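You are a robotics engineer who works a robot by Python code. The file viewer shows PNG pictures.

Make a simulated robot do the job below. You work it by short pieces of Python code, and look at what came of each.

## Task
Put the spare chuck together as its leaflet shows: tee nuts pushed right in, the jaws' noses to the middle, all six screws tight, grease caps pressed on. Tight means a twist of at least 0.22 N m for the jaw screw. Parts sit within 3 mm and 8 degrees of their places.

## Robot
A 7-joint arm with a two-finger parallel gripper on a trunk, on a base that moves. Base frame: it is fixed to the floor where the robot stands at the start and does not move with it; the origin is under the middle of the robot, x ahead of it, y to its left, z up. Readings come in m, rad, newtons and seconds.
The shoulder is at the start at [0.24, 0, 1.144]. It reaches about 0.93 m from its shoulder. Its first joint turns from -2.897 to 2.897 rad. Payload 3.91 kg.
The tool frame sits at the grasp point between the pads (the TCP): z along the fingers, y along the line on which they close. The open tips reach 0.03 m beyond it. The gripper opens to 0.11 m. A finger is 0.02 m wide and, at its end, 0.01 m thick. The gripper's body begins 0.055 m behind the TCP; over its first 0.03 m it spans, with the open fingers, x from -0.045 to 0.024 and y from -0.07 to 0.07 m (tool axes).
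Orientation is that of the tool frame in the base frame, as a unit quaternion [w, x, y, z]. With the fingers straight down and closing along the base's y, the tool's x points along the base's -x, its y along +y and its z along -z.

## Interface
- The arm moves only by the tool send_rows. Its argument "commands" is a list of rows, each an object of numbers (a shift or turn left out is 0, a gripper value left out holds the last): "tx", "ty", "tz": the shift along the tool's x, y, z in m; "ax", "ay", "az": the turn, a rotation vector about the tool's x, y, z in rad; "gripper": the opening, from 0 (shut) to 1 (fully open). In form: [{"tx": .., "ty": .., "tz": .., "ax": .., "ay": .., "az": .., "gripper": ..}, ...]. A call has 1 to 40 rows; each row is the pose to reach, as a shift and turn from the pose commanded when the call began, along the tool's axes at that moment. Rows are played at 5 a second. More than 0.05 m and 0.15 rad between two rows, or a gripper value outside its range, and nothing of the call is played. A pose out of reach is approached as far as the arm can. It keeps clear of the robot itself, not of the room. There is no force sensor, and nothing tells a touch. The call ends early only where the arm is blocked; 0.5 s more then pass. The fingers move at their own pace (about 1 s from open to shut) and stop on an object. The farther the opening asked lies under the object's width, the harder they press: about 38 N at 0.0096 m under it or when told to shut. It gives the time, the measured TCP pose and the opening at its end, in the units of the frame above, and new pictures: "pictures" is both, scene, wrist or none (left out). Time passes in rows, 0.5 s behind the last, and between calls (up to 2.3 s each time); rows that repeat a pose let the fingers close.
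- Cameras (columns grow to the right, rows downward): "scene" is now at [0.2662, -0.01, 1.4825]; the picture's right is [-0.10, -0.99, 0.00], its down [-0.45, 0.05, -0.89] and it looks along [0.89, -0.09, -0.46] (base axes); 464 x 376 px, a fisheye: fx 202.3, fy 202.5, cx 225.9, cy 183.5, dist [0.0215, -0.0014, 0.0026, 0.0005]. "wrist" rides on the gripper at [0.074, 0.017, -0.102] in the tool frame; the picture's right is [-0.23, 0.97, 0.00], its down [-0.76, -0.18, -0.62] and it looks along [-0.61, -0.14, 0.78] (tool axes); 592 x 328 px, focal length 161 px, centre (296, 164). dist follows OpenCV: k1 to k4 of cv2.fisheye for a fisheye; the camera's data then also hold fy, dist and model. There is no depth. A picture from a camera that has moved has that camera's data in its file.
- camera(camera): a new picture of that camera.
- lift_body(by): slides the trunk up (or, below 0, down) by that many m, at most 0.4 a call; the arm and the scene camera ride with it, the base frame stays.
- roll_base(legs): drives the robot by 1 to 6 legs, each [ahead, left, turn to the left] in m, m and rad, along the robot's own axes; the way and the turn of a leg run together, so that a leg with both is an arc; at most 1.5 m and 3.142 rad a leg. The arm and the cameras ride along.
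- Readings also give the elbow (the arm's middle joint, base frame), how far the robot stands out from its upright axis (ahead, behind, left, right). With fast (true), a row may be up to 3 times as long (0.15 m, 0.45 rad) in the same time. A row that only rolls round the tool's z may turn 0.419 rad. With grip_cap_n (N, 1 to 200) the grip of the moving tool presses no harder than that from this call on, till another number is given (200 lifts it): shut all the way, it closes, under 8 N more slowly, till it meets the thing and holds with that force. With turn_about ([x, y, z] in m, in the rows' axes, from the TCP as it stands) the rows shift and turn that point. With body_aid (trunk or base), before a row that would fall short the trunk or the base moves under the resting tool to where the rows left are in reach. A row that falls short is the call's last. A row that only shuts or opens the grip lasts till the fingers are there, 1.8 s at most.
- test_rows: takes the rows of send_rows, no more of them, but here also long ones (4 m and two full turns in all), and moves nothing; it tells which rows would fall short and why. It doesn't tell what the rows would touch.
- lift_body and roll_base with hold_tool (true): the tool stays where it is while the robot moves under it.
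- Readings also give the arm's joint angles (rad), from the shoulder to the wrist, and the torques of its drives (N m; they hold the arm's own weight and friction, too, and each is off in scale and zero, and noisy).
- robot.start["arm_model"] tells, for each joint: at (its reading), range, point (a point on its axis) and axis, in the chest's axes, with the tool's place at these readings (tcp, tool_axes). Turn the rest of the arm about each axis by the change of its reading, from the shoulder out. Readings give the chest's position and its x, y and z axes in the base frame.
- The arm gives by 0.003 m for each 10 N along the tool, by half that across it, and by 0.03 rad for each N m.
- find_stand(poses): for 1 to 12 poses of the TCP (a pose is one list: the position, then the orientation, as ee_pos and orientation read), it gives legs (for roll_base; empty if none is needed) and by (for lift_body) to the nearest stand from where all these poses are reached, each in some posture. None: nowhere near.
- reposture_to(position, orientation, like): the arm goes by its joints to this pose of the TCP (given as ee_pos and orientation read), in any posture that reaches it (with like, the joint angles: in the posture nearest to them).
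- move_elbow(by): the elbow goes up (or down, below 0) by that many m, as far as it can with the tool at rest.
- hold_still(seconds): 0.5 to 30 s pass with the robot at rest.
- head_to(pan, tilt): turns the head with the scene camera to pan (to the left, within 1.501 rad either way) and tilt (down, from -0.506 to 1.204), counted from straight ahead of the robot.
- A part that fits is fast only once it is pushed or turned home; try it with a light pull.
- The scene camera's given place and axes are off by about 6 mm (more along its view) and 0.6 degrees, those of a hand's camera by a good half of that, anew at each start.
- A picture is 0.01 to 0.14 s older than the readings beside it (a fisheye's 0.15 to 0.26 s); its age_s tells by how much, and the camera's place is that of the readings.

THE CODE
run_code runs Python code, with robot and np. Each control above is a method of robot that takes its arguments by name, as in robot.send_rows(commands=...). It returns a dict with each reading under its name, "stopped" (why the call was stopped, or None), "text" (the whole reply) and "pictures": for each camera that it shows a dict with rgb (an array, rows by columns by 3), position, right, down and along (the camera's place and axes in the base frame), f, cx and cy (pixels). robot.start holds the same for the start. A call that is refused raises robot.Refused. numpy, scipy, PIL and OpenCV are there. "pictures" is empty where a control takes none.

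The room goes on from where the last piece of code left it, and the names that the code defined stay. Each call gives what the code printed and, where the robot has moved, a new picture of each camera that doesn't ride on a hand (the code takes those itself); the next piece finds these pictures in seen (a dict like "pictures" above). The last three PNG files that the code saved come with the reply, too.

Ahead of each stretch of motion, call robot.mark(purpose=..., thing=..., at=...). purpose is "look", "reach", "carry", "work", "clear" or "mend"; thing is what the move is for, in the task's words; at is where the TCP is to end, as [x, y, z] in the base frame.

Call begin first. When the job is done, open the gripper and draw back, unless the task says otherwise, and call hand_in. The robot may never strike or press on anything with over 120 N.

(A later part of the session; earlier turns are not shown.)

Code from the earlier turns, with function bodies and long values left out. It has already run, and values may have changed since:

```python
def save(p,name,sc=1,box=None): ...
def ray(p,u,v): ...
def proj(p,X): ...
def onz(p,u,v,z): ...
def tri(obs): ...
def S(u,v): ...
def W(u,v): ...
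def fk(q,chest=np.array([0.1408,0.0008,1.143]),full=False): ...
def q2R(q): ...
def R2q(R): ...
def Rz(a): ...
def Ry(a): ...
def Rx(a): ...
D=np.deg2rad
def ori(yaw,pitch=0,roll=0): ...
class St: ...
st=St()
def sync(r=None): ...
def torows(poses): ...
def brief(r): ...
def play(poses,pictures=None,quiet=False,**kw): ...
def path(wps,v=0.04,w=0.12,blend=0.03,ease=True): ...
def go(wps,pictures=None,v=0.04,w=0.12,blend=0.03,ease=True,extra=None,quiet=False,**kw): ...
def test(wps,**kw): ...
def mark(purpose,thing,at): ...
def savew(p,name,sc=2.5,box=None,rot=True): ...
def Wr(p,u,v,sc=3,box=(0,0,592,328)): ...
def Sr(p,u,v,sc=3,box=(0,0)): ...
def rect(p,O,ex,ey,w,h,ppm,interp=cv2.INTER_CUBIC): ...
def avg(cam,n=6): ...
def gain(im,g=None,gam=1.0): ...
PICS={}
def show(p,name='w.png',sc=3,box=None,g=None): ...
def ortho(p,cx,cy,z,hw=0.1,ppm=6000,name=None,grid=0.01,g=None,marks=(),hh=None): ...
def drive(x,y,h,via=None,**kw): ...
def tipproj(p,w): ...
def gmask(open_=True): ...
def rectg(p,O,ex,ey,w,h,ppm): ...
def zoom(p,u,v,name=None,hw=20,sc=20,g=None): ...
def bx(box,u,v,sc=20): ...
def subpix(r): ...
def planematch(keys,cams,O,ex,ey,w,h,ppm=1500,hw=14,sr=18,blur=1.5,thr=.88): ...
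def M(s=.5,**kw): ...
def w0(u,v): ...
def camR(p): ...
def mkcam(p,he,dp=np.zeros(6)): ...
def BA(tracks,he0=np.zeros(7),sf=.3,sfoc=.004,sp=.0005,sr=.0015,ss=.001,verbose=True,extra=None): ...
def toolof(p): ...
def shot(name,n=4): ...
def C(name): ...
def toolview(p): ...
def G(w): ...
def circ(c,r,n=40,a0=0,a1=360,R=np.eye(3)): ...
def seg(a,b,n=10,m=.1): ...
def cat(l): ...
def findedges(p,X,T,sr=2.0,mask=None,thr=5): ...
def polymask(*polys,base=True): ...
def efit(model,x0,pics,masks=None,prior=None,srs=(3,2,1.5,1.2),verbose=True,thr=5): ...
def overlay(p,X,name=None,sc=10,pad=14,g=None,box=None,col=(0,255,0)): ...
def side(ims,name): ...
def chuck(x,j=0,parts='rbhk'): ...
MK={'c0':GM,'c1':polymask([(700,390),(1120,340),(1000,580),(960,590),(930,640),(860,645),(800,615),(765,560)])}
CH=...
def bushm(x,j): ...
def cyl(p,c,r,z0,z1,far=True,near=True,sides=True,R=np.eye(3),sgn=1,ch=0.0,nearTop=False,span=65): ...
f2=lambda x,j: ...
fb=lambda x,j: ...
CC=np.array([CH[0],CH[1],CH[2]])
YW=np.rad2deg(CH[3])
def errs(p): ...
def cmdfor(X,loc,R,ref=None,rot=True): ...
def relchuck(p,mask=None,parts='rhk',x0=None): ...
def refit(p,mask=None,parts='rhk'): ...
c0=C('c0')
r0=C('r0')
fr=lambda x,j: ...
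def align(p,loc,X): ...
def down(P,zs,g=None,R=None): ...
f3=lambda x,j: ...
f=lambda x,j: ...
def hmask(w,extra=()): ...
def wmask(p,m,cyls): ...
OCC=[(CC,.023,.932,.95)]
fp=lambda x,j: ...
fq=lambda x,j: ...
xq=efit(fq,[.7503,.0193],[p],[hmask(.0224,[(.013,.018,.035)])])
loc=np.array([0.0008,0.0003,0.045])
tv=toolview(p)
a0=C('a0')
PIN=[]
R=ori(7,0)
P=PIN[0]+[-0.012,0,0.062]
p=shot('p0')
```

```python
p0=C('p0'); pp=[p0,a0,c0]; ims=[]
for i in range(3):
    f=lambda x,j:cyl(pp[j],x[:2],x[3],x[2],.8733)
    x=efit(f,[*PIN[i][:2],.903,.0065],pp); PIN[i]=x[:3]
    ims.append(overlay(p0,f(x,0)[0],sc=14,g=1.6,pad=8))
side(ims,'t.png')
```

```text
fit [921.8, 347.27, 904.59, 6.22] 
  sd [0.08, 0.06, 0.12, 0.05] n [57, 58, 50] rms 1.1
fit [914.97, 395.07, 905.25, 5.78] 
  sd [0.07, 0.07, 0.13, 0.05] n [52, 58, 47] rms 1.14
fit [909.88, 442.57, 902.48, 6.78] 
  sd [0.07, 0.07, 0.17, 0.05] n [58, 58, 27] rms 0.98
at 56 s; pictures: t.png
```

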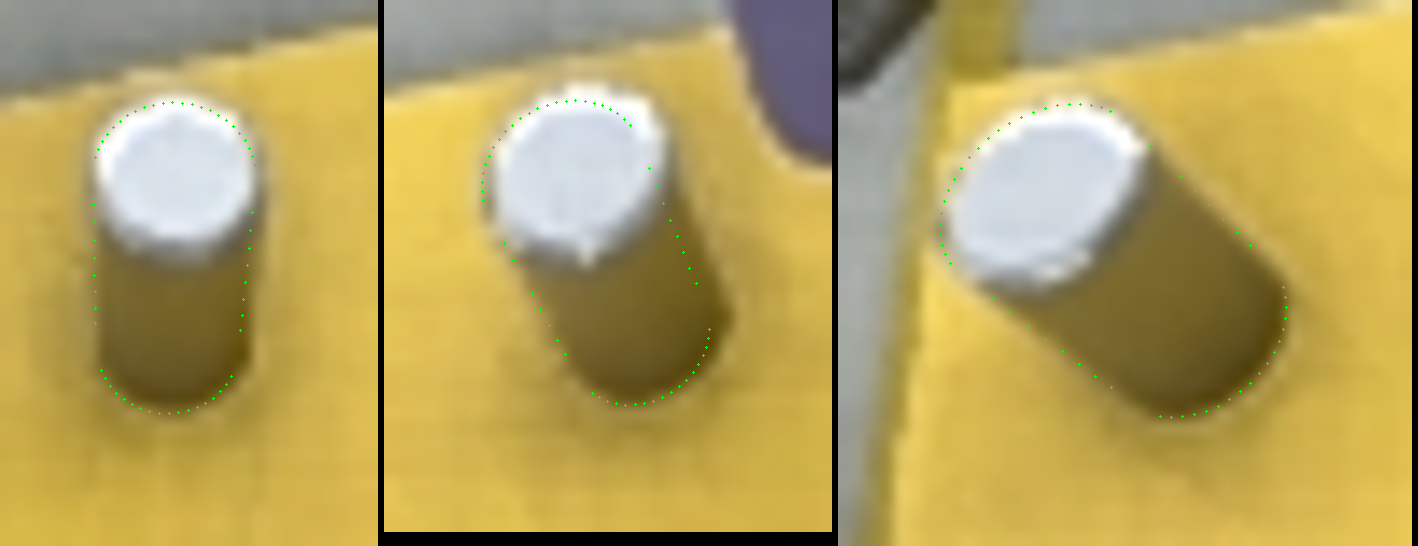

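```python
PIN=[np.array([0.9218,0.347]),np.array([0.9155,0.3948]),np.array([0.9096,0.4426])]
HOLE=[CC+Rz(D(YW+120*k))@[CH[6],0,0] for k in range(3)]
R=ori(7,0); P=np.r_[PIN[0],0.918]+[0.0003,0,0]
mark('reach','pin',P)
r=go([(P+[0,0,0.022],R,G(.03)),(P,R,G(.028),0.015)],v=0.025,blend=0.012,extra=[(P,R,0.0)])
p=shot('p1'); 
if r['grip_width']>0.009:
    T=HOLE[0]+[0.001,0,0.0447+0.024]
    mark('carry','pin',HOLE[0]+[0,0,0.045])
    r=go([(P+[0,0,0.035],R,0.0,0.02),(P+[-0.02,-0.05,0.115],R,0.0),(T+[0,0,0.035],R,0.0),(T,R,0.0,0.02)],blend=0.04)
    p=shot('p2'); show(p,box=(200,40,400,200),sc=7)
```

```text
t 57.8 pos [0.9216 0.348  0.9179] err mm [-0.5  1.  -0.1] rot err deg [-0.34 -0.02 -0.  ] grip 0.0125 stopped None
   q [0.529, 1.539, -1.592, 1.428, 1.538, -1.55, 0.901] tau [0.26, 13.35, 11.21, 0.09, 0.2, 0.29, -0.08] elbow [0.7042, 0.0602, 1.1341]
p1 tcp(cam) [0.9223 0.3474 0.9176] minus cmd mm [ 0.2  0.4 -0.4] deg [-0.32 -0.   -0.03]
t 61.3 pos [0.7925 0.0249 1.0001] err mm [ 0.2  0.7 -0.4] rot err deg [-0.23 -0.01 -0.  ] grip 0.0124 stopped None
   q [1.417, 1.585, -1.424, 1.957, 1.635, -1.703, 0.545] tau [0.89, 10.72, 10.89, -0.3, 0.01, 0.1, -0.03] elbow [0.491, -0.1679, 1.1549]
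p2 tcp(cam) [0.7943 0.0247 1.0006] minus cmd mm [2.  0.5 0.1] deg [-0.29 -0.03 -0.04]
at 61 s; pictures: scene, w.png
```

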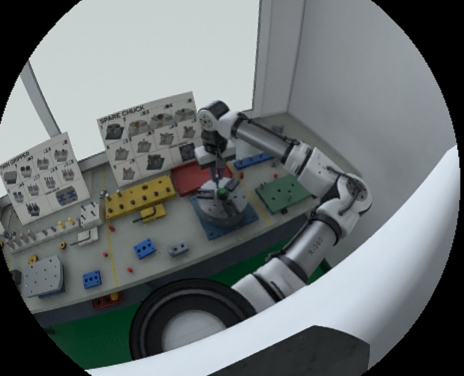

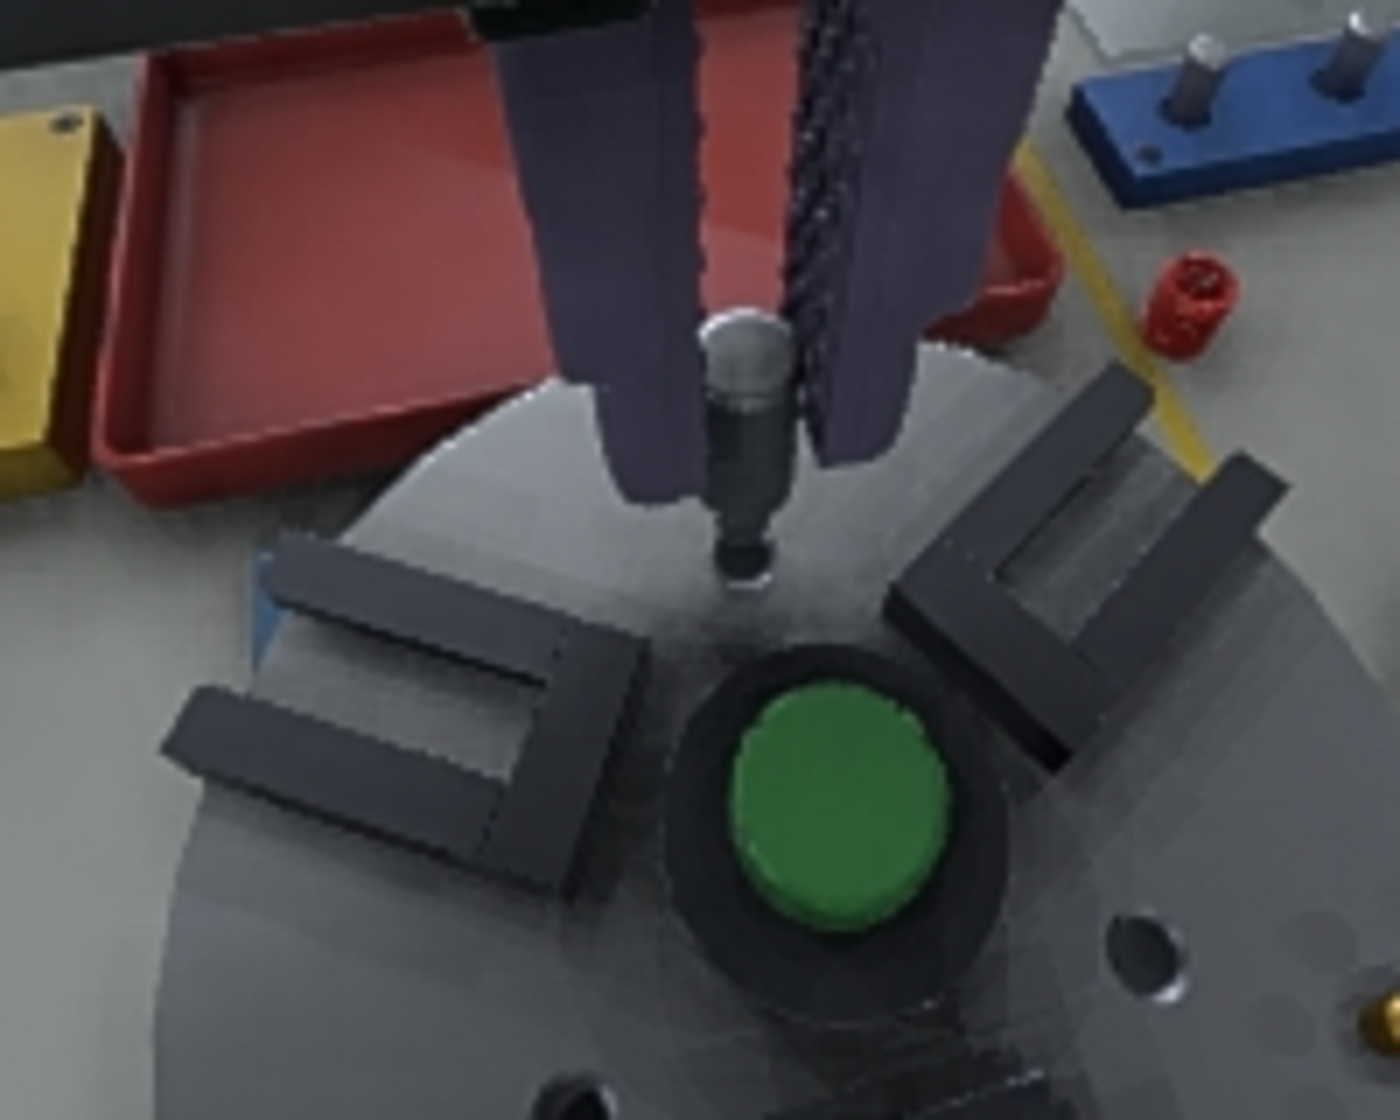

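```python
OCC=[(CC,.023,.932,.95),(CC,.013,.95,.962)]
def seepin(name,zs,show_=True):
    p=C(name); p=refit(p,wmask(p,hmask(.0125,[(.008,.012,.06)]),OCC)); tv=toolview(p)
    f=lambda x,j:cat([cyl(tv,x[:2],.0064,x[2],x[2]+.0295,span=60,sides=False,nearTop=True,ch=0),cyl(tv,x[:2],.0064,x[2]+.02,x[2]+.031,far=False,near=False)])
    x=efit(f,[0,0,zs-.0297],[tv],prior=[.01,.01,.0004])
    if show_:
        sh=np.vstack([f(x,0)[0],cyl(tv,x[:2],.004,zs,zs+.012,far=False)[0],(np.vstack([circ(h,CH[7],20)[0] for h in HOLE])-p['tcp'])@p['R']])
        overlay(tv,sh,'o.png',sc=20,box=(270,100,320,165),g=2)
    return p,x
zs=PICS['p1']['tcp'][2]-.8733
p,x=seepin('p2',zs); align(p,[x[0],x[1],.055],HOLE[0]);
```

```text
chuck seen minus model mm [ 2.26 -0.52 -0.29] deg -0.07
   true tcp [0.792  0.0253 1.0009] minus cmd mm [-0.27  1.09  0.4 ]
fit [1.01, -0.11, 14.74] 
  sd [0.18, 0.08, 0.31] n [63] rms 1.06
shift mm [ 0.23 -0.59]
at 61 s; pictures: o.png
```

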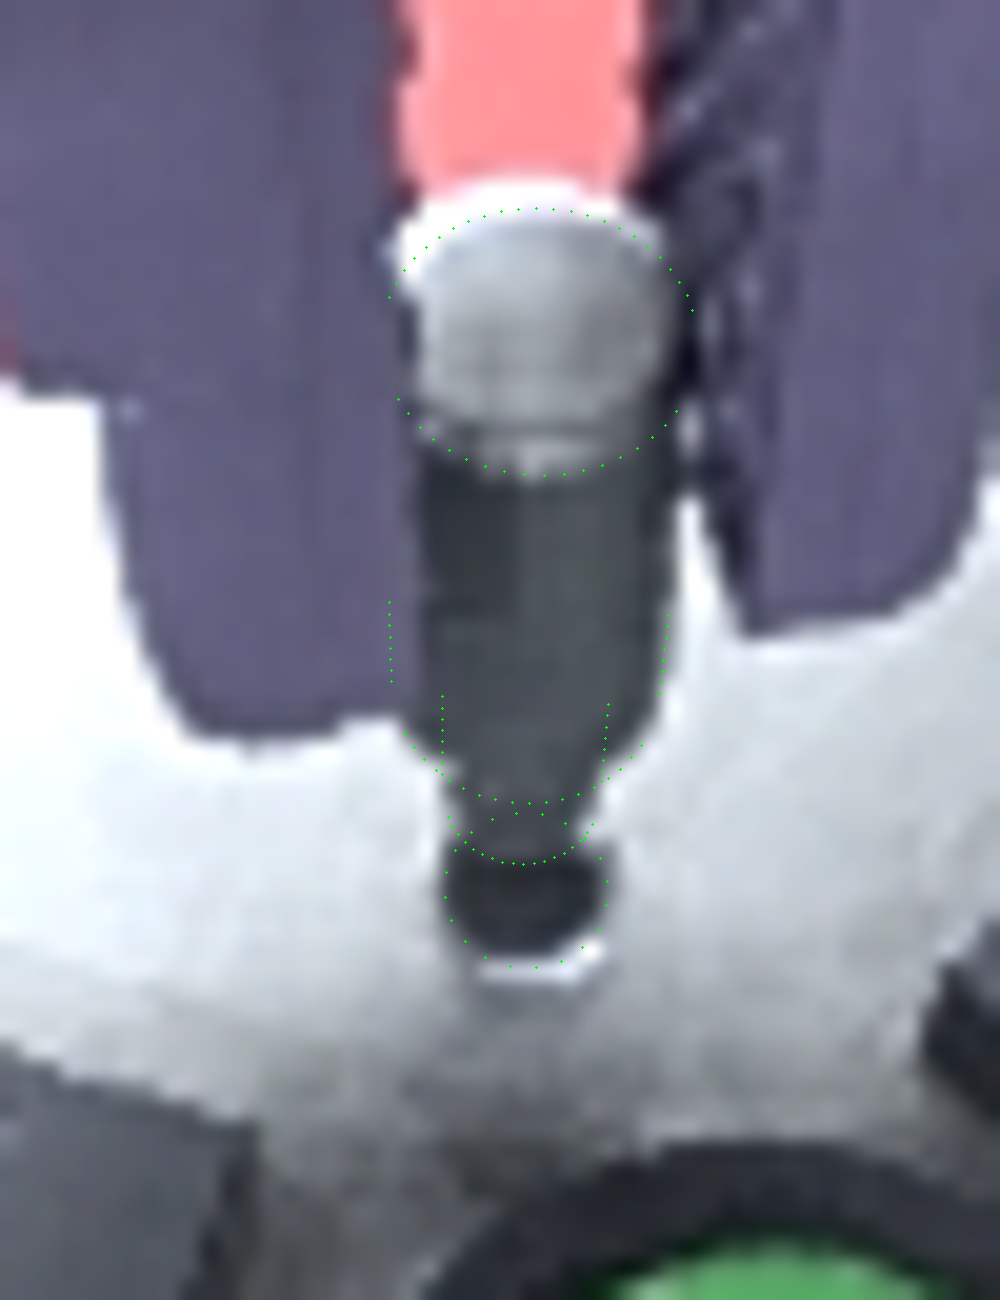

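```python
P=st.p+align(p,[0.0007,-0.0001,.055],HOLE[0])
r=play(down(P,[0.996,0.992,0.988,0.984,0.980,0.976,0.974],0.))
shot('p3'); p,x=seepin('p3',zs)
```

```text
shift mm [-0.08 -0.63]
t 62.9 pos [0.7931 0.026  0.974 ] err mm [0.9 2.5 0. ] rot err deg [-0.32 -0.36 -0.  ] grip 0.0124 stopped None
   q [1.426, 1.546, -1.478, 1.969, 1.576, -1.665, 0.543] tau [0.3, 10.17, 9.84, 0.3, 0.54, -0.47, -0.08] elbow [0.4889, -0.1711, 1.1449]
p3 tcp(cam) [0.7933 0.0245 0.9752] minus cmd mm [1.1 0.9 1.2] deg [-0.41 -0.31 -0.04]
chuck seen minus model mm [ 1.09 -0.    0.48] deg -0.01
   true tcp [0.7922 0.0245 0.9747] minus cmd mm [-0.01  0.95  0.7 ]
fit [1.1, -0.14, 14.55] 
  sd [0.2, 0.09, 0.32] n [50] rms 0.97
at 63 s; pictures: scene, o.png
```

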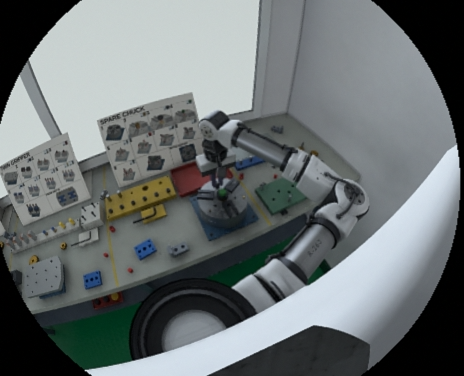

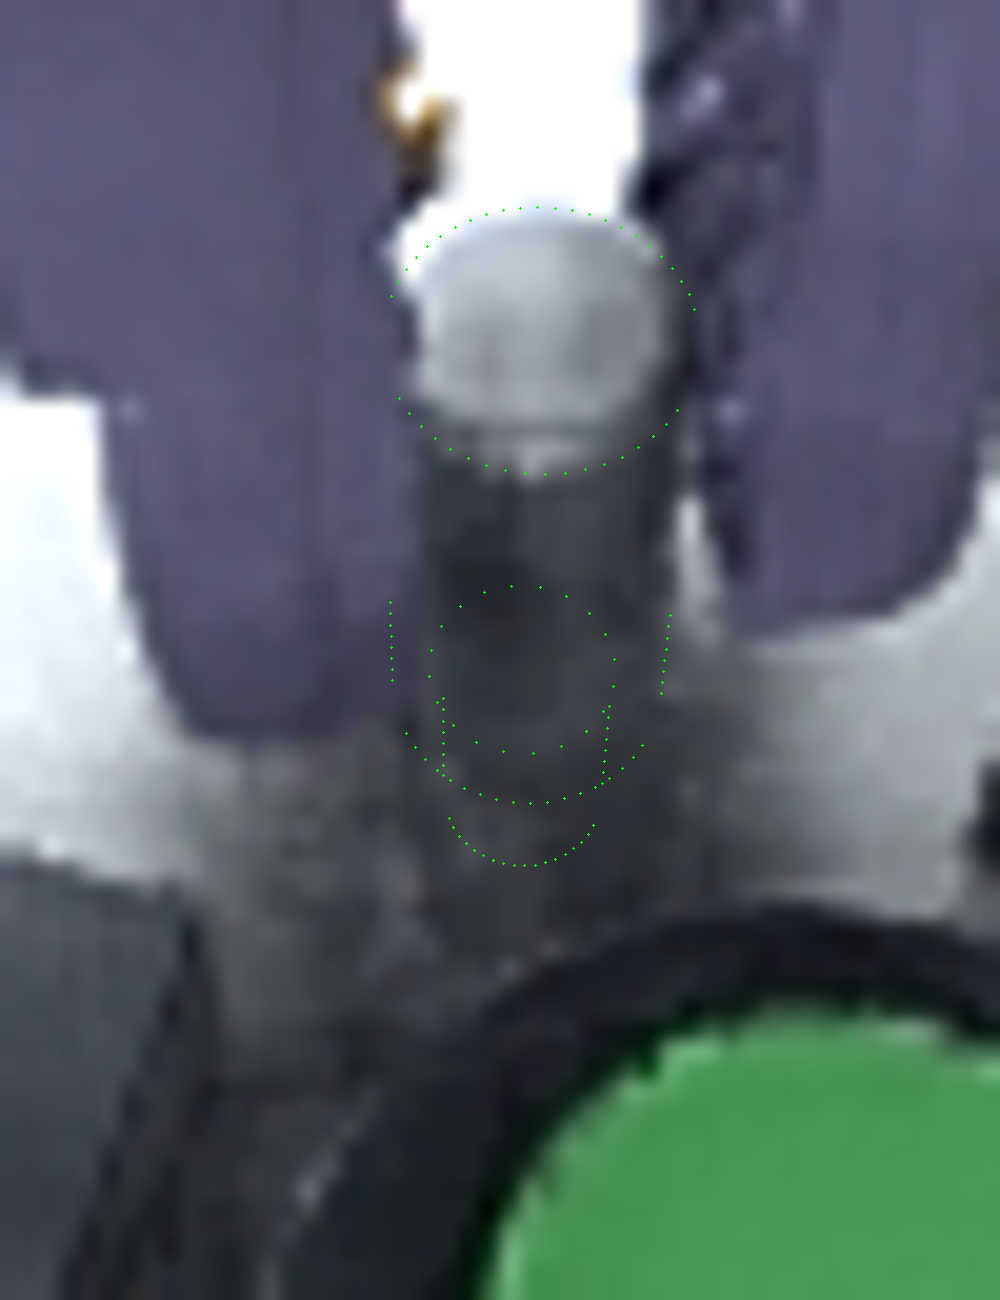

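```python
def release(w,up=0.03):
    "open where it stands; returns the waypoint that draws straight up"
    return [(st.p.copy(),st.R,G(w))]
def fetchpin(i,k,yaw):
    P0=st.p.copy(); R0=st.R
    mark('clear','pin',P0+[0,0,.03])
    play([(P0+[0,0,.001],R0,G(.025))],quiet=True)
    R=ori(7,0); P=np.r_[PIN[i],0.918]+[0.0,-0.0003,0]
    mark('reach','pin',P)
    r=go([(P0+[0,0,0.05],R0,G(.028),0.03),(P+[-0.01,-0.02,0.085],R,G(.03)),(P+[0,0,0.03],R,G(.03),0.03),(P,R,G(.028),0.015)],blend=0.03,extra=[(P,R,0.0)])
    p=shot('pg%d'%i); zs=p['tcp'][2]-.8733
    assert 0.010<r['grip_width']<0.014
    T=HOLE[k]+[0,0,zs+0.022]; Rt=ori(yaw,0); T=T-Rt@[0.0007,0,0]+[0,-0.0007,0]
    mark('carry','pin',HOLE[k]+[0,0,zs])
    r=go([(P+[0,0,0.035],R,0.0,0.02),(P+[-0.02,-0.05,0.125],ori(7+(yaw-7)*.2,0),0.0),(T+[0,0,0.045],Rt,0.0),(T,Rt,0.0,0.02)],blend=0.04)
    shot('ph%d'%i); return zs
OCC.append((HOLE[0],.008,.932,.963))
zs=fetchpin(1,1,-53)
p,x=seepin('ph1',zs); align(p,[x[0],x[1],.055],HOLE[1]); show(p,box=(200,40,400,200),sc=6)
```

```text
t 68.0 pos [0.9153 0.3951 0.919 ] err mm [-0.2  0.6  1. ] rot err deg [-0.35  0.09 -0.23] grip 0.0126 stopped None
   q [0.426, 1.564, -1.602, 1.379, 1.566, -1.543, 0.956] tau [0.31, 13.8, 11.02, -0.24, 0.06, 0.02, -0.06] elbow [0.7151, 0.0948, 1.1346]
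pg1 tcp(cam) [0.9154 0.3954 0.9192] minus cmd mm [-0.1  0.9  1.2] deg [-0.31 -0.03 -0.13]
t 71.7 pos [0.7254 0.0519 0.9996] err mm [ 0.1  1.3 -0. ] rot err deg [ 0.21 -0.1   0.28] grip 0.0126 stopped None
   q [1.538, 1.621, -1.414, 2.197, 1.707, -1.665, 1.714] tau [-0.14, 9.66, 10.48, -1.23, 0.02, 0.17, -0.06] elbow [0.4511, -0.1808, 1.165]
ph1 tcp(cam) [0.7257 0.0496 0.9988] minus cmd mm [ 0.4 -1.  -0.8] deg [0.2  0.02 0.18]
chuck seen minus model mm [ 1.28 -0.54 -0.87] deg 0.13
   true tcp [0.7245 0.0502 0.9997] minus cmd mm [-0.81 -0.43  0.06]
fit [-1.08, -0.72, 15.61] 
  sd [0.22, 0.1, 0.35] n [59] rms 1.26
shift mm [0.33 2.79]
at 72 s; pictures: scene, o.png, w.png
```

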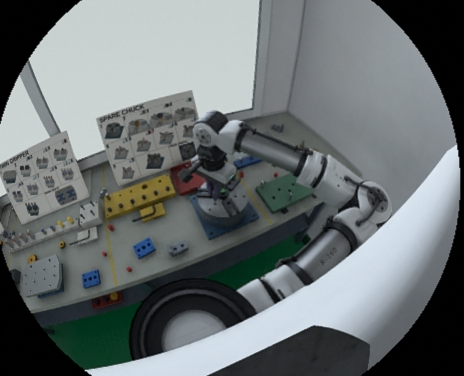

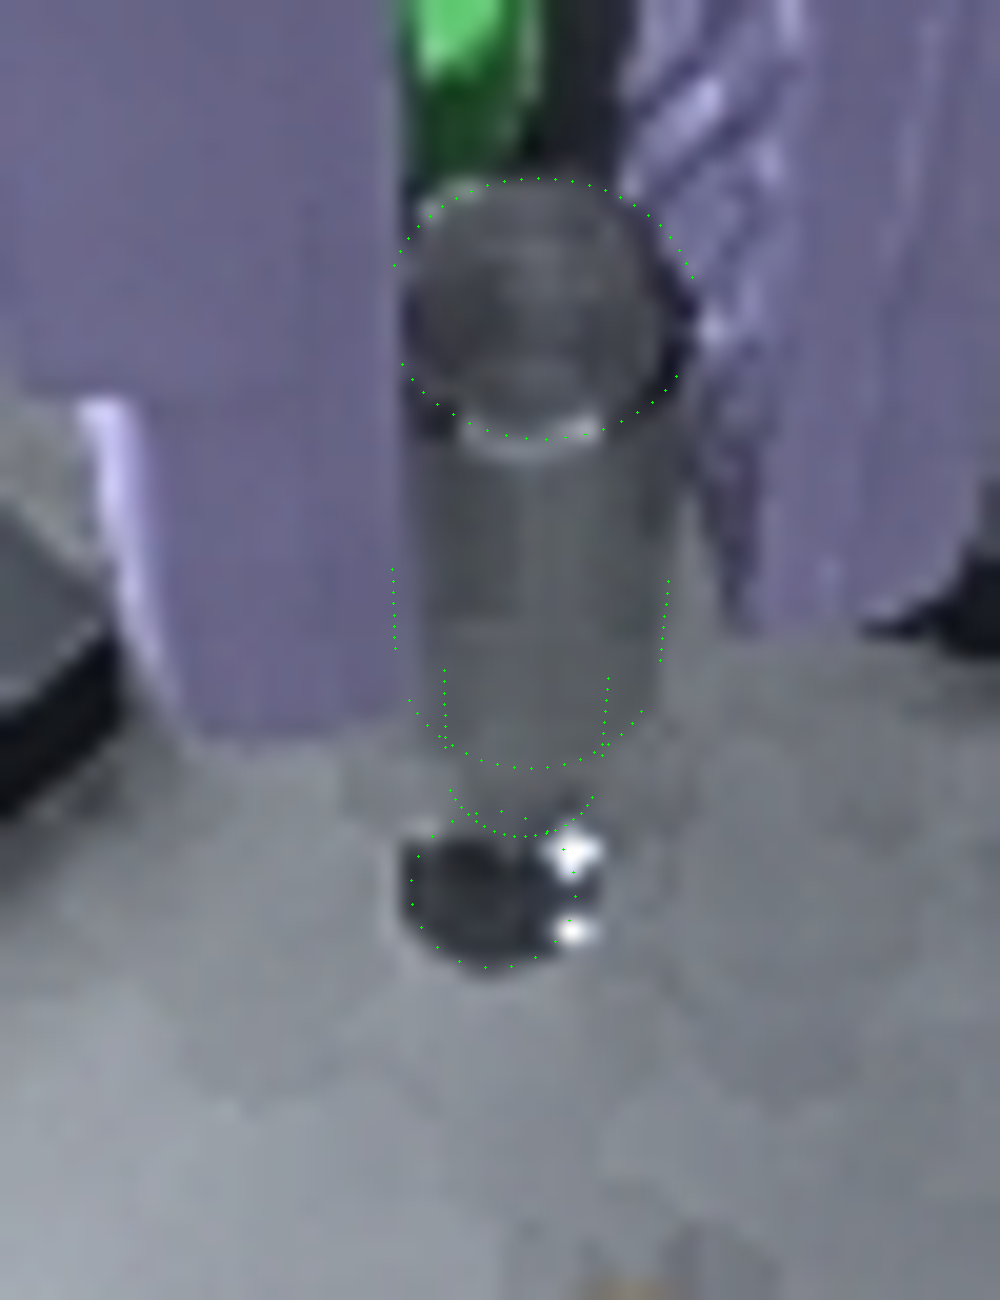

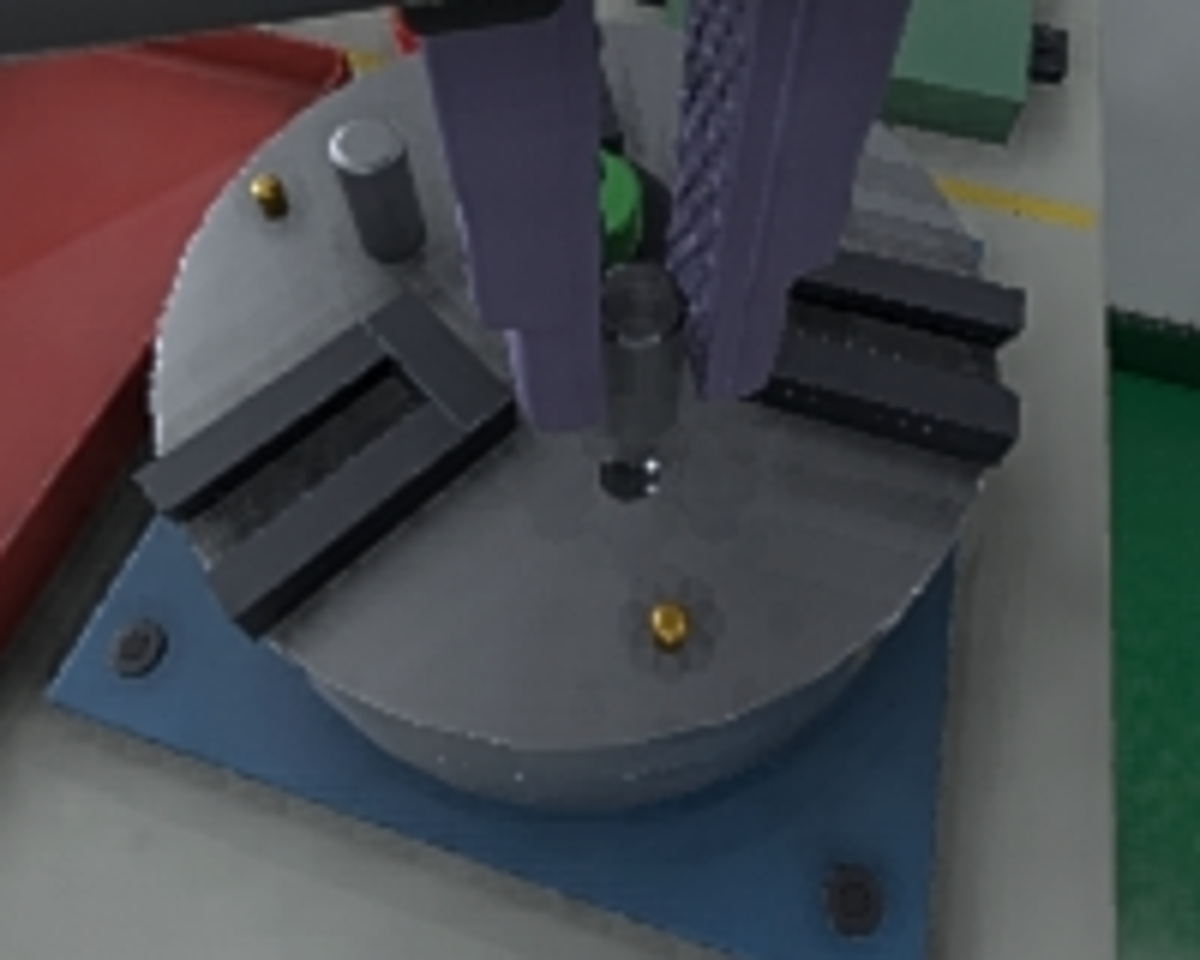

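```python
P=st.p+align(p,[-0.0005,-0.0002,.055],HOLE[1]); zf=CC[2]+zs-0.0025
r=play(down(P,list(np.linspace(0.998,zf,7)),0.))
shot('pi1'); p,x=seepin('pi1',zs); print('shoulder above face mm',(p['tcp'][2]-zs-CC[2])*1e3)
```

```text
shift mm [0.27 2.01]
t 73.6 pos [0.7256 0.0533 0.9746] err mm [ 0.   0.7 -0.5] rot err deg [-0.15 -0.31  0.13] grip 0.0126 stopped None
   q [1.536, 1.592, -1.466, 2.211, 1.644, -1.642, 1.724] tau [-0.43, 8.65, 9.11, 0.67, 0.89, 0.44, -0.03] elbow [0.4514, -0.1823, 1.1505]
pi1 tcp(cam) [0.7262 0.0521 0.9758] minus cmd mm [ 0.6 -0.6  0.6] deg [-0.13 -0.22  0.25]
chuck seen minus model mm [ 1.6   0.78 -0.36] deg 0.25
   true tcp [0.7247 0.0514 0.9761] minus cmd mm [-0.83 -1.25  0.99]
fit [-0.47, -0.12, 15.63] 
  sd [0.19, 0.1, 0.34] n [47] rms 1.16
shoulder above face mm -1.5083617012476846
at 74 s; pictures: scene, o.png
```

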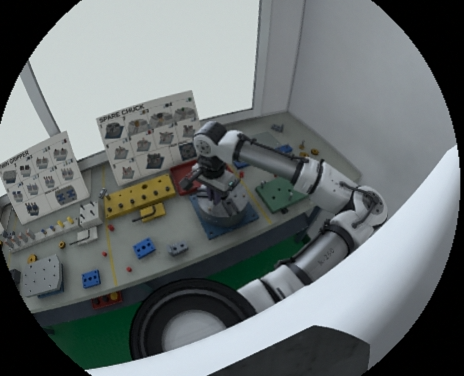

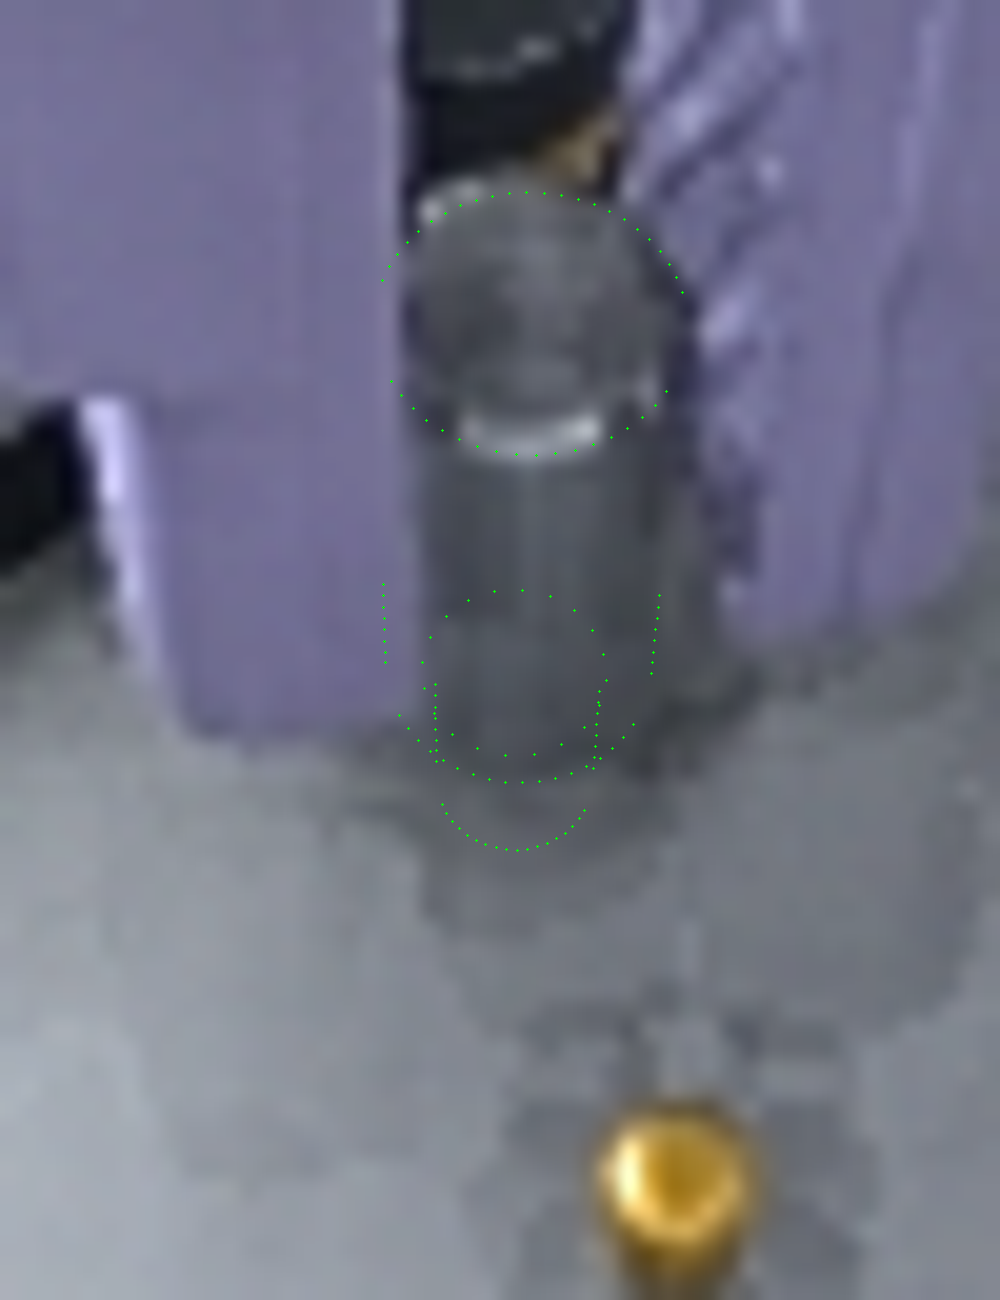

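```python
OCC.append((HOLE[1],.008,.932,.963))
zs=fetchpin(2,2,60)
p,x=seepin('ph2',zs-.001); align(p,[x[0],x[1],.055],HOLE[2]); show(p,box=(200,40,400,200),sc=6)
```

```text
t 78.7 pos [0.9086 0.4432 0.9192] err mm [-1.   0.9  1.2] rot err deg [-0.22 -0.13  0.22] grip 0.0126 stopped None
   q [0.314, 1.555, -1.593, 1.306, 1.559, -1.546, 0.988] tau [-0.57, 14.1, 10.4, -0.26, 0.17, 0.21, -0.04] elbow [0.7174, 0.1351, 1.1321]
pg2 tcp(cam) [0.9113 0.4431 0.9191] minus cmd mm [1.7 0.8 1.1] deg [-0.17 -0.07  0.2 ]
t 82.9 pos [ 0.7353 -0.0194  1.0013] err mm [0.9 0.2 1.7] rot err deg [-0.21  0.14 -0.1 ] grip 0.0125 stopped None
   q [1.627, 1.6, -1.407, 2.08, 1.676, -1.702, -0.459] tau [1.02, 9.79, 10.22, -0.75, -0.01, 0.14, -0.07] elbow [0.4183, -0.1868, 1.1586]
ph2 tcp(cam) [ 0.7341 -0.0189  1.0016] minus cmd mm [-0.3  0.7  2. ] deg [-0.1   0.12 -0.14]
chuck seen minus model mm [ 0.51 -1.35  0.73] deg 0.08
   true tcp [ 0.7335 -0.0175  1.0009] minus cmd mm [-0.87  2.08  1.29]
fit [0.96, -0.26, 14.43] 
  sd [0.19, 0.09, 0.34] n [58] rms 1.28
shift mm [ 0.89 -0.93]
at 83 s; pictures: scene, o.png, w.png
```

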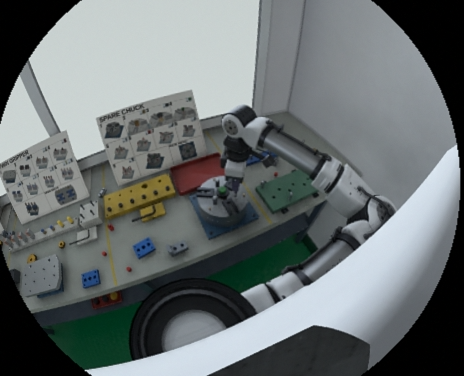

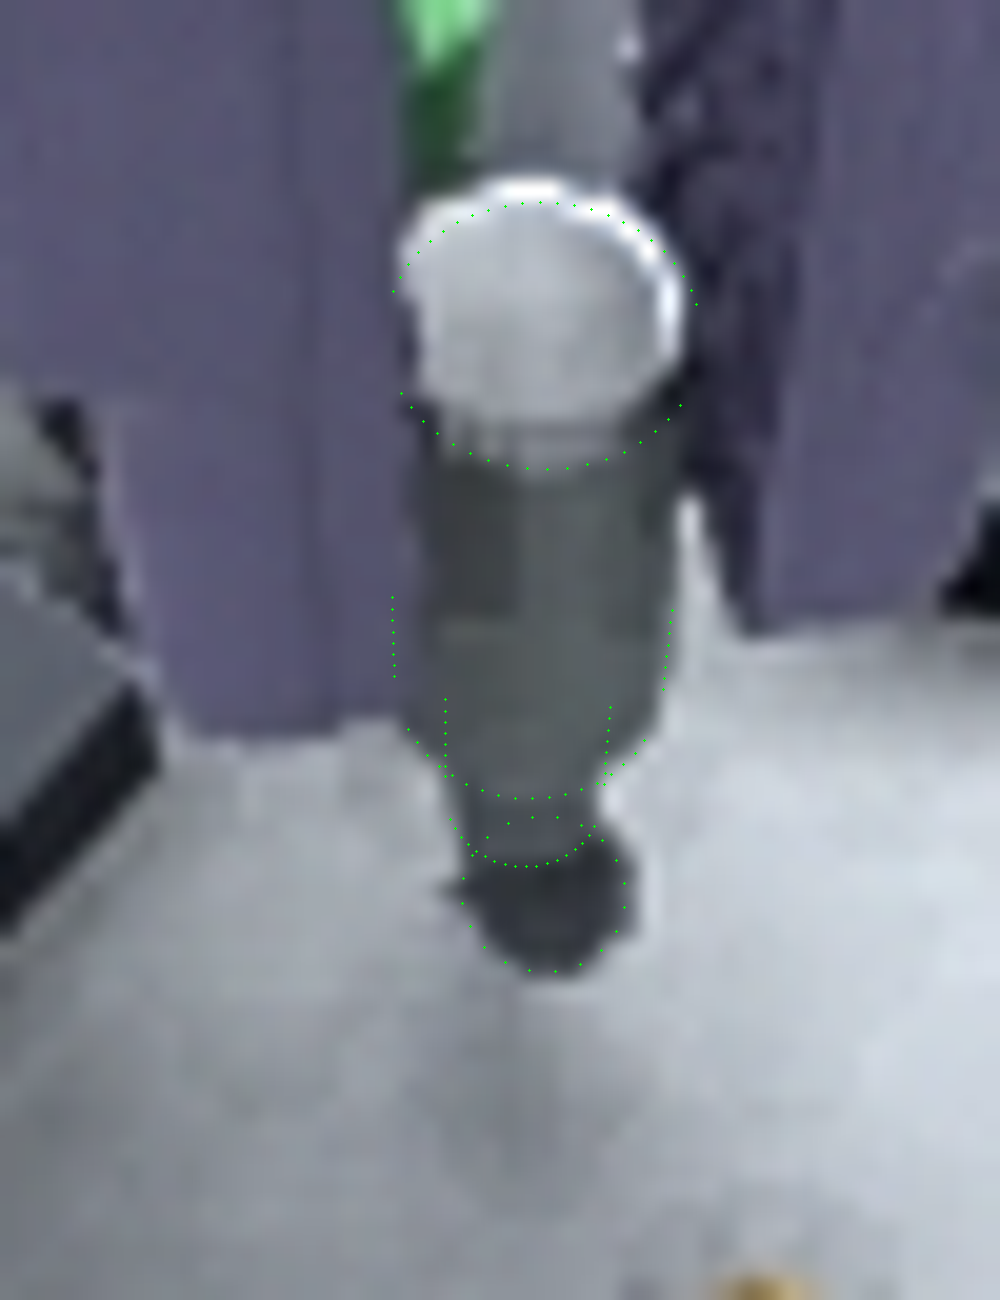

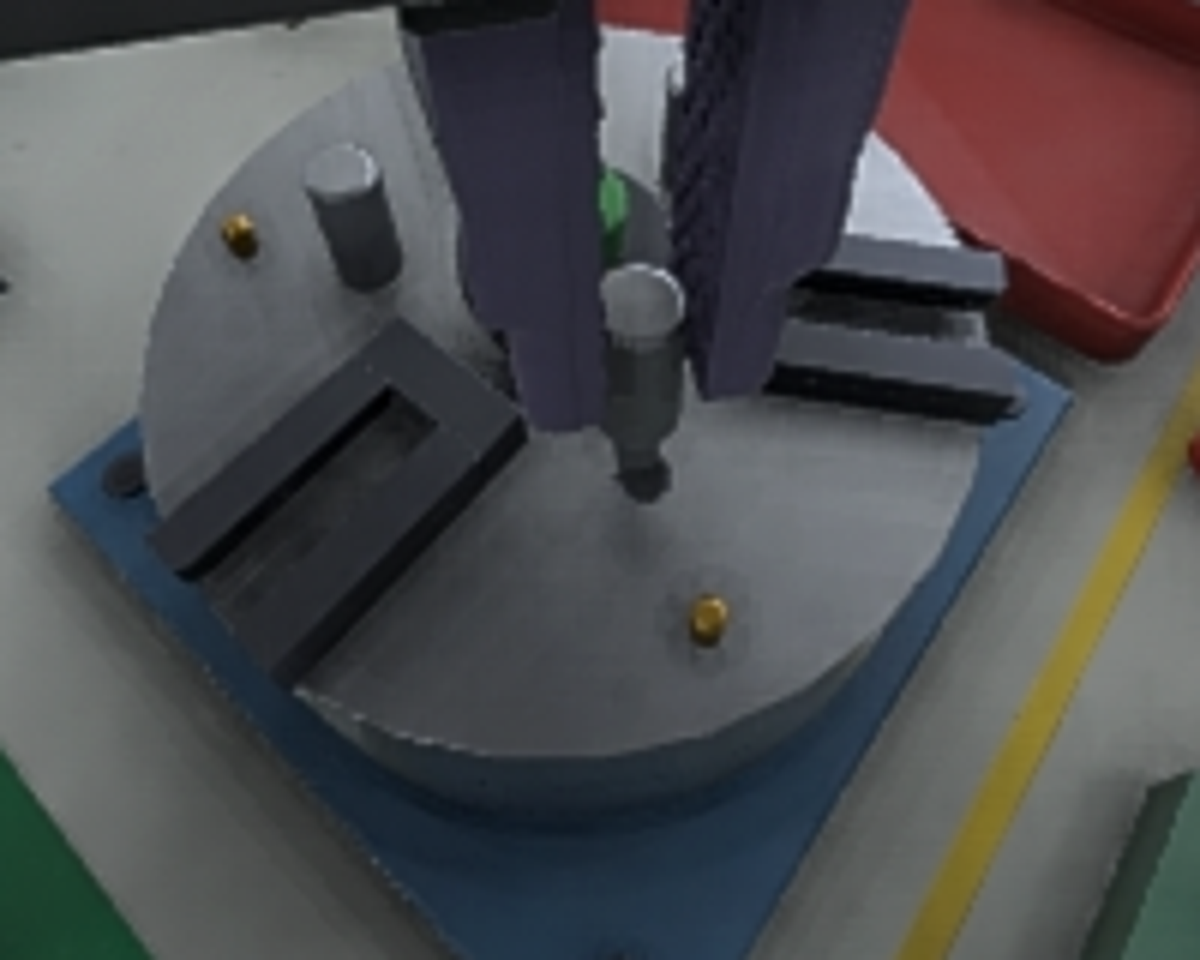

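```python
P=st.p+align(p,[0.0006,-0.0001,.055],HOLE[2]); zf=CC[2]+zs-0.0035
r=play(down(P,list(np.linspace(0.997,zf,7)),0.))
shot('pi2'); p,x=seepin('pi2',zs-.001,False); print('shoulder above face mm',(p['tcp'][2]-zs-CC[2])*1e3)
OCC.append((HOLE[2],.008,.932,.963))
# nipples from refitted views
RF={'c4':refit(C('c4'),MK['c1']),'c10':None}
q=C('c10'); RF['c10']=refit(q,wmask(q,hmask(.0354),OCC[:2]))
for k in ('ph1','ph2','pi1','pi2'):
    q=C(k); RF[k]=refit(q,wmask(q,hmask(.0125,[(.008,.012,.06)]),OCC))
views=[('c4',1),('c4',2),('c10',1),('c10',2),('ph1',0),('ph1',1),('ph2',1),('ph2',2),('pi1',1),('pi2',2)]
fn=lambda x,j:cyl(RF[views[j][0]],(CC+Rz(D(YW+120*views[j][1]))@[x[0],0,0])[:2],x[1],x[2],CC[2])
xn=efit(fn,[.0705,.003,.940],[RF[v[0]] for v in views])
side([overlay(RF[views[j][0]],fn(xn,j)[0],sc=14,pad=5,g=2) for j in (0,1,4,5,6,7)],'t.png')
```

```text
shift mm [ 0.85 -1.33]
t 84.8 pos [ 0.7356 -0.0207  0.9751] err mm [0.3 0.2 1. ] rot err deg [-0.06  0.1  -0.1 ] grip 0.0125 stopped None
   q [1.628, 1.595, -1.454, 2.082, 1.649, -1.663, -0.464] tau [0.42, 10.07, 10.54, -0.41, -0.02, 0.14, -0.04] elbow [0.4179, -0.1859, 1.1458]
pi2 tcp(cam) [ 0.7363 -0.0194  0.9753] minus cmd mm [1.1 1.5 1.3] deg [-0.17  0.1  -0.02]
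chuck seen minus model mm [ 1.02 -1.02 -0.04] deg 0.16
   true tcp [ 0.7352 -0.0183  0.9754] minus cmd mm [-0.07  2.57  1.31]
fit [-1.36, -0.99, 15.65] 
  sd [0.25, 0.1, 0.36] n [55] rms 1.35
shoulder above face mm -2.1945465752926108
chuck seen minus model mm [ 0.19 -0.06  0.61] deg -0.06
   true tcp [0.751  0.02   0.9758] minus cmd mm [-1.88 -0.15 -0.2 ]
chuck seen minus model mm [1.7  1.1  0.71] deg -0.04
   true tcp [0.7609 0.0207 1.0379] minus cmd mm [-1.96 -0.07 -1.05]
chuck seen minus model mm [ 1.28 -0.53 -0.87] deg 0.13
   true tcp [0.7245 0.0502 0.9997] minus cmd mm [-0.81 -0.43  0.06]
chuck seen minus model mm [ 0.51 -1.35  0.73] deg 0.08
   true tcp [ 0.7335 -0.0175  1.0009] minus cmd mm [-0.87  2.08  1.29]
chuck seen minus model mm [ 1.6   0.78 -0.36] deg 0.25
   true tcp [0.7247 0.0514 0.9761] minus cmd mm [-0.83 -1.25  0.99]
chuck seen minus model mm [ 1.02 -1.02 -0.04] deg 0.16
   true tcp [ 0.7352 -0.0183  0.9754] minus cmd mm [-0.07  2.57  1.31]
fit [69.31, 2.53, 940.46] 
  sd [0.02, 0.01, 0.07] n [58, 42, 58, 58, 58, 56, 56, 58, 58, 58] rms 1.02
at 85 s; pictures: scene, t.png
```

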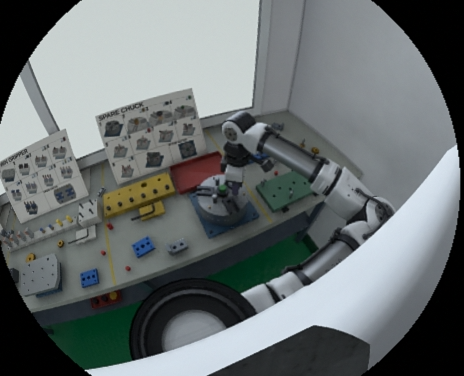

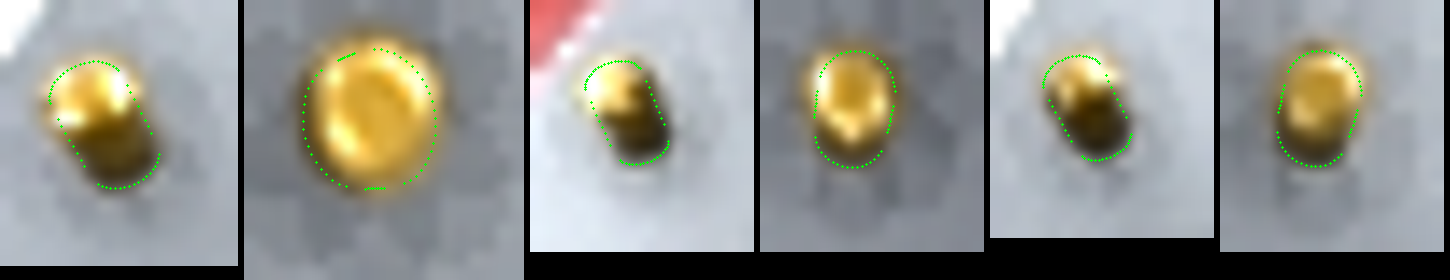

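```python
NIP=[CC+Rz(D(YW+120*k))@[.0693,0,0] for k in range(3)]
cap3=onz(*Wr(c0,1213,494),0.867); print(cap3,[onz(*Wr(c0,*a),0.88) for a in [(1108,576),(1393,470)]],tri([Wr(c0,1108,576),Wr(C('c1'),1211,926)]))
P0=st.p.copy(); R0=st.R
mark('clear','pin',P0+[0,0,.03])
play([(P0+[0,0,.001],R0,G(.025))],quiet=True)
P=np.array([cap3[0]-0.005,cap3[1],0.955]); R=ori(7,0)
mark('reach','grease cap',[cap3[0],cap3[1],0.886])
r=go([(P0+[0,0,0.05],R0,G(.028),0.03),(P+[-0.02,0.05,0.06],ori(20,0),G(.03)),(P,R,G(.032),0.03)],blend=0.035)
p=shot('k0'); show(p)
```

```text
[ 0.8353 -0.236   0.867 ] [array([ 0.7864, -0.1213,  0.88  ]), array([ 0.8188, -0.3614,  0.88  ])] (array([ 0.7854, -0.1186,  0.8843]), [0.0007882670288269023, 0.000788267028826897])
t 88.6 pos [ 0.8313 -0.2331  0.9561] err mm [1.  2.9 1.1] rot err deg [0.   0.   0.11] grip 0.0316 stopped None
   q [1.464, 1.581, -1.511, 1.267, 1.562, -1.632, -0.197] tau [1.14, 14.7, 10.35, 0.04, -0.01, 0.09, -0.01] elbow [0.4754, -0.1728, 1.1401]
k0 tcp(cam) [ 0.8313 -0.2345  0.9548] minus cmd mm [ 1.   1.5 -0.2] deg [-0.08  0.05  0.19]
at 89 s; pictures: scene, w.png
```

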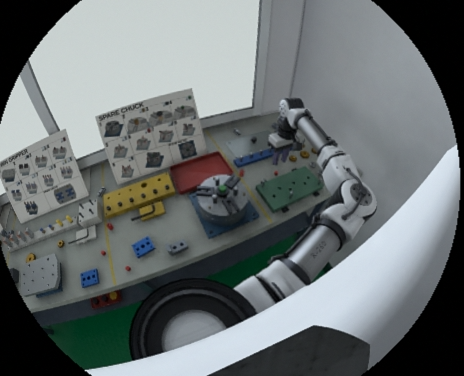

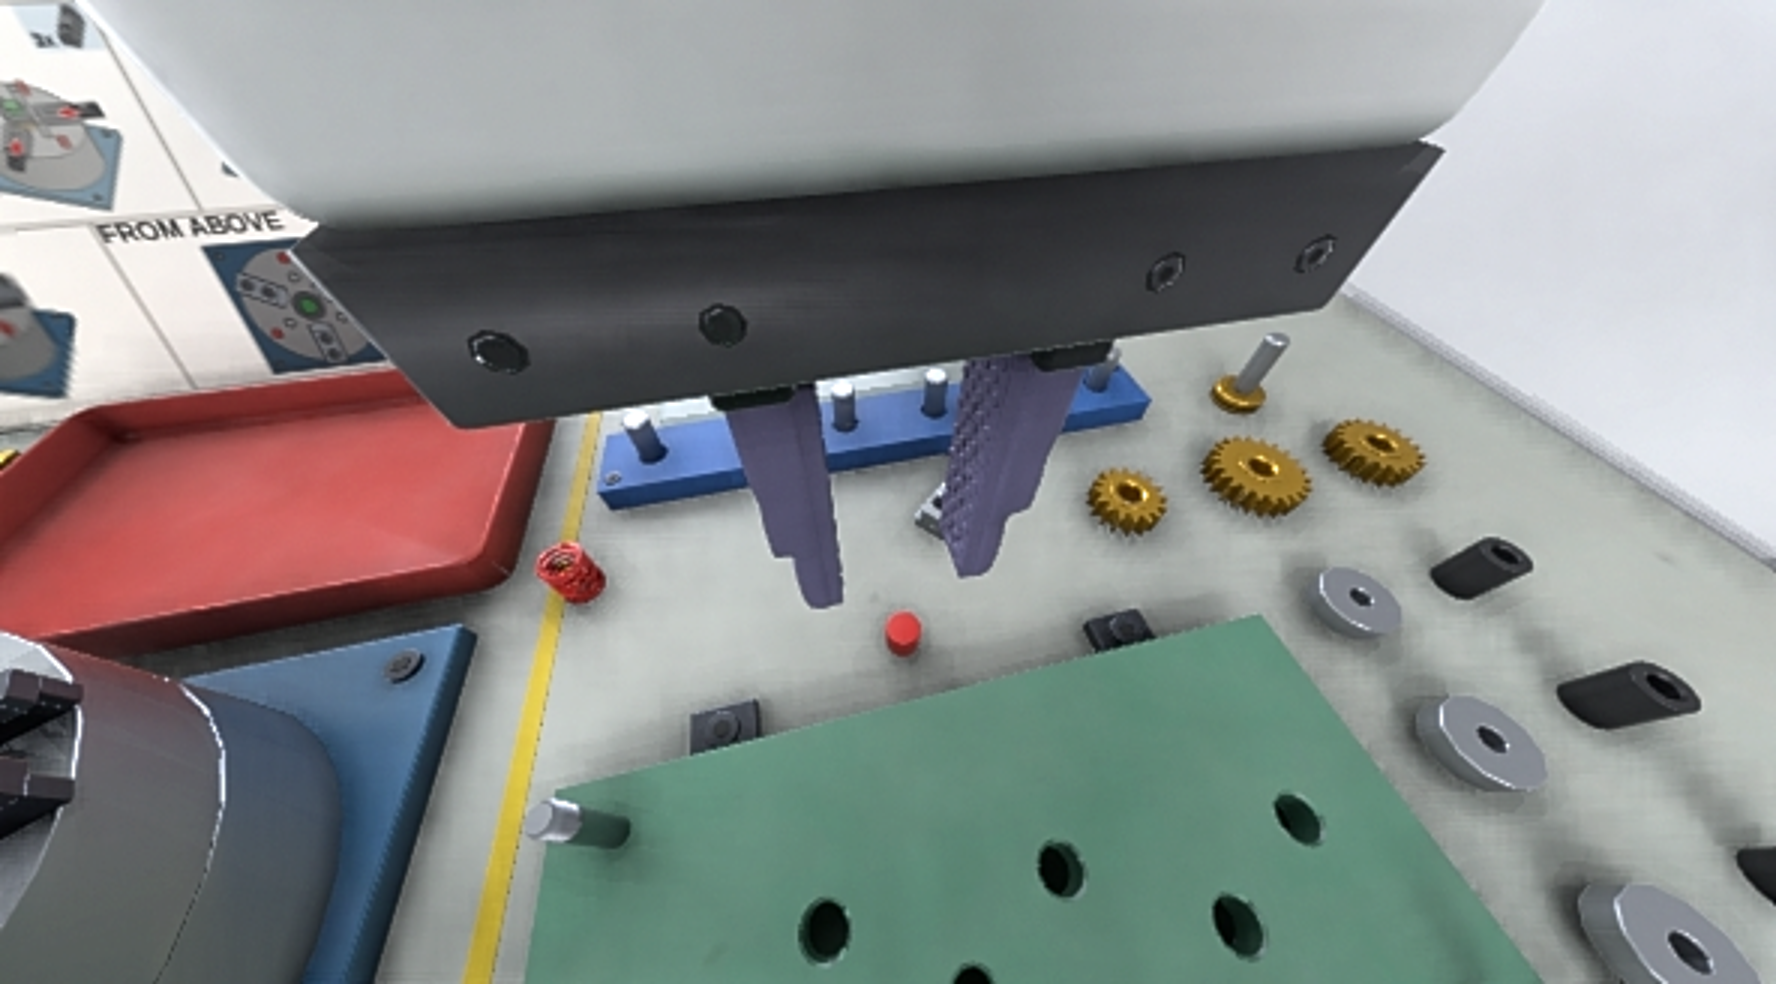

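```python
k0=C('k0'); ZT=0.8537
pp=[k0,c0]
f=lambda x,j:cyl(pp[j],x[:2],x[3],x[2],x[4])
x3=efit(f,[cap3[0],cap3[1],.867,.0065,ZT],pp,prior=[.01,.01,.01,.002,.0007])
ims=[overlay(pp[j],f(x3,j)[0],sc=20,pad=7) for j in (0,1)]
CAP={3:x3[:2]}
for n,g0 in ((1,onz(*Wr(a0,965,796),.866)),(2,onz(*Wr(a0,918,580),.866))):
    f=lambda x,j:cyl(a0,x[:2],x[3],x[2],ZT)
    x=efit(f,[g0[0],g0[1],x3[2],x3[3]],[a0],prior=[.01,.01,.001,.001]); CAP[n]=x[:2]; ims.append(overlay(a0,f(x,0)[0],sc=20,pad=7))
side(ims,'t.png')
print('plate edge',[onz(*Wr(k0,*a),0.8843) for a in [(553,792),(900,703),(1259,616)]])
print('post',tri([Wr(k0,548,820),Wr(c0,1175,553)]))
show(k0,'w.png',box=(552,60,592,120),sc=20,g=2)
```

```text
fit [836.99, -240.2, 862.71, 6.96, 851.36] 
  sd [0.1, 0.07, 0.22, 0.07, 0.26] n [58, 58] rms 0.91
fit [609.77, 376.68, 863.94, 6.76] 
  sd [0.12, 0.07, 0.8, 0.07] n [58] rms 0.57
fit [682.85, 465.65, 863.22, 6.99] 
  sd [0.17, 0.13, 0.56, 0.11] n [58] rms 0.44
plate edge [array([ 0.7893, -0.1303,  0.8843]), array([ 0.8035, -0.234 ,  0.8843]), array([ 0.8202, -0.3684,  0.8843])]
post (array([ 0.7788, -0.1454,  0.9096]), [0.00017247682711855593, 0.00017247682711871894])
at 89 s; pictures: t.png, w.png
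```

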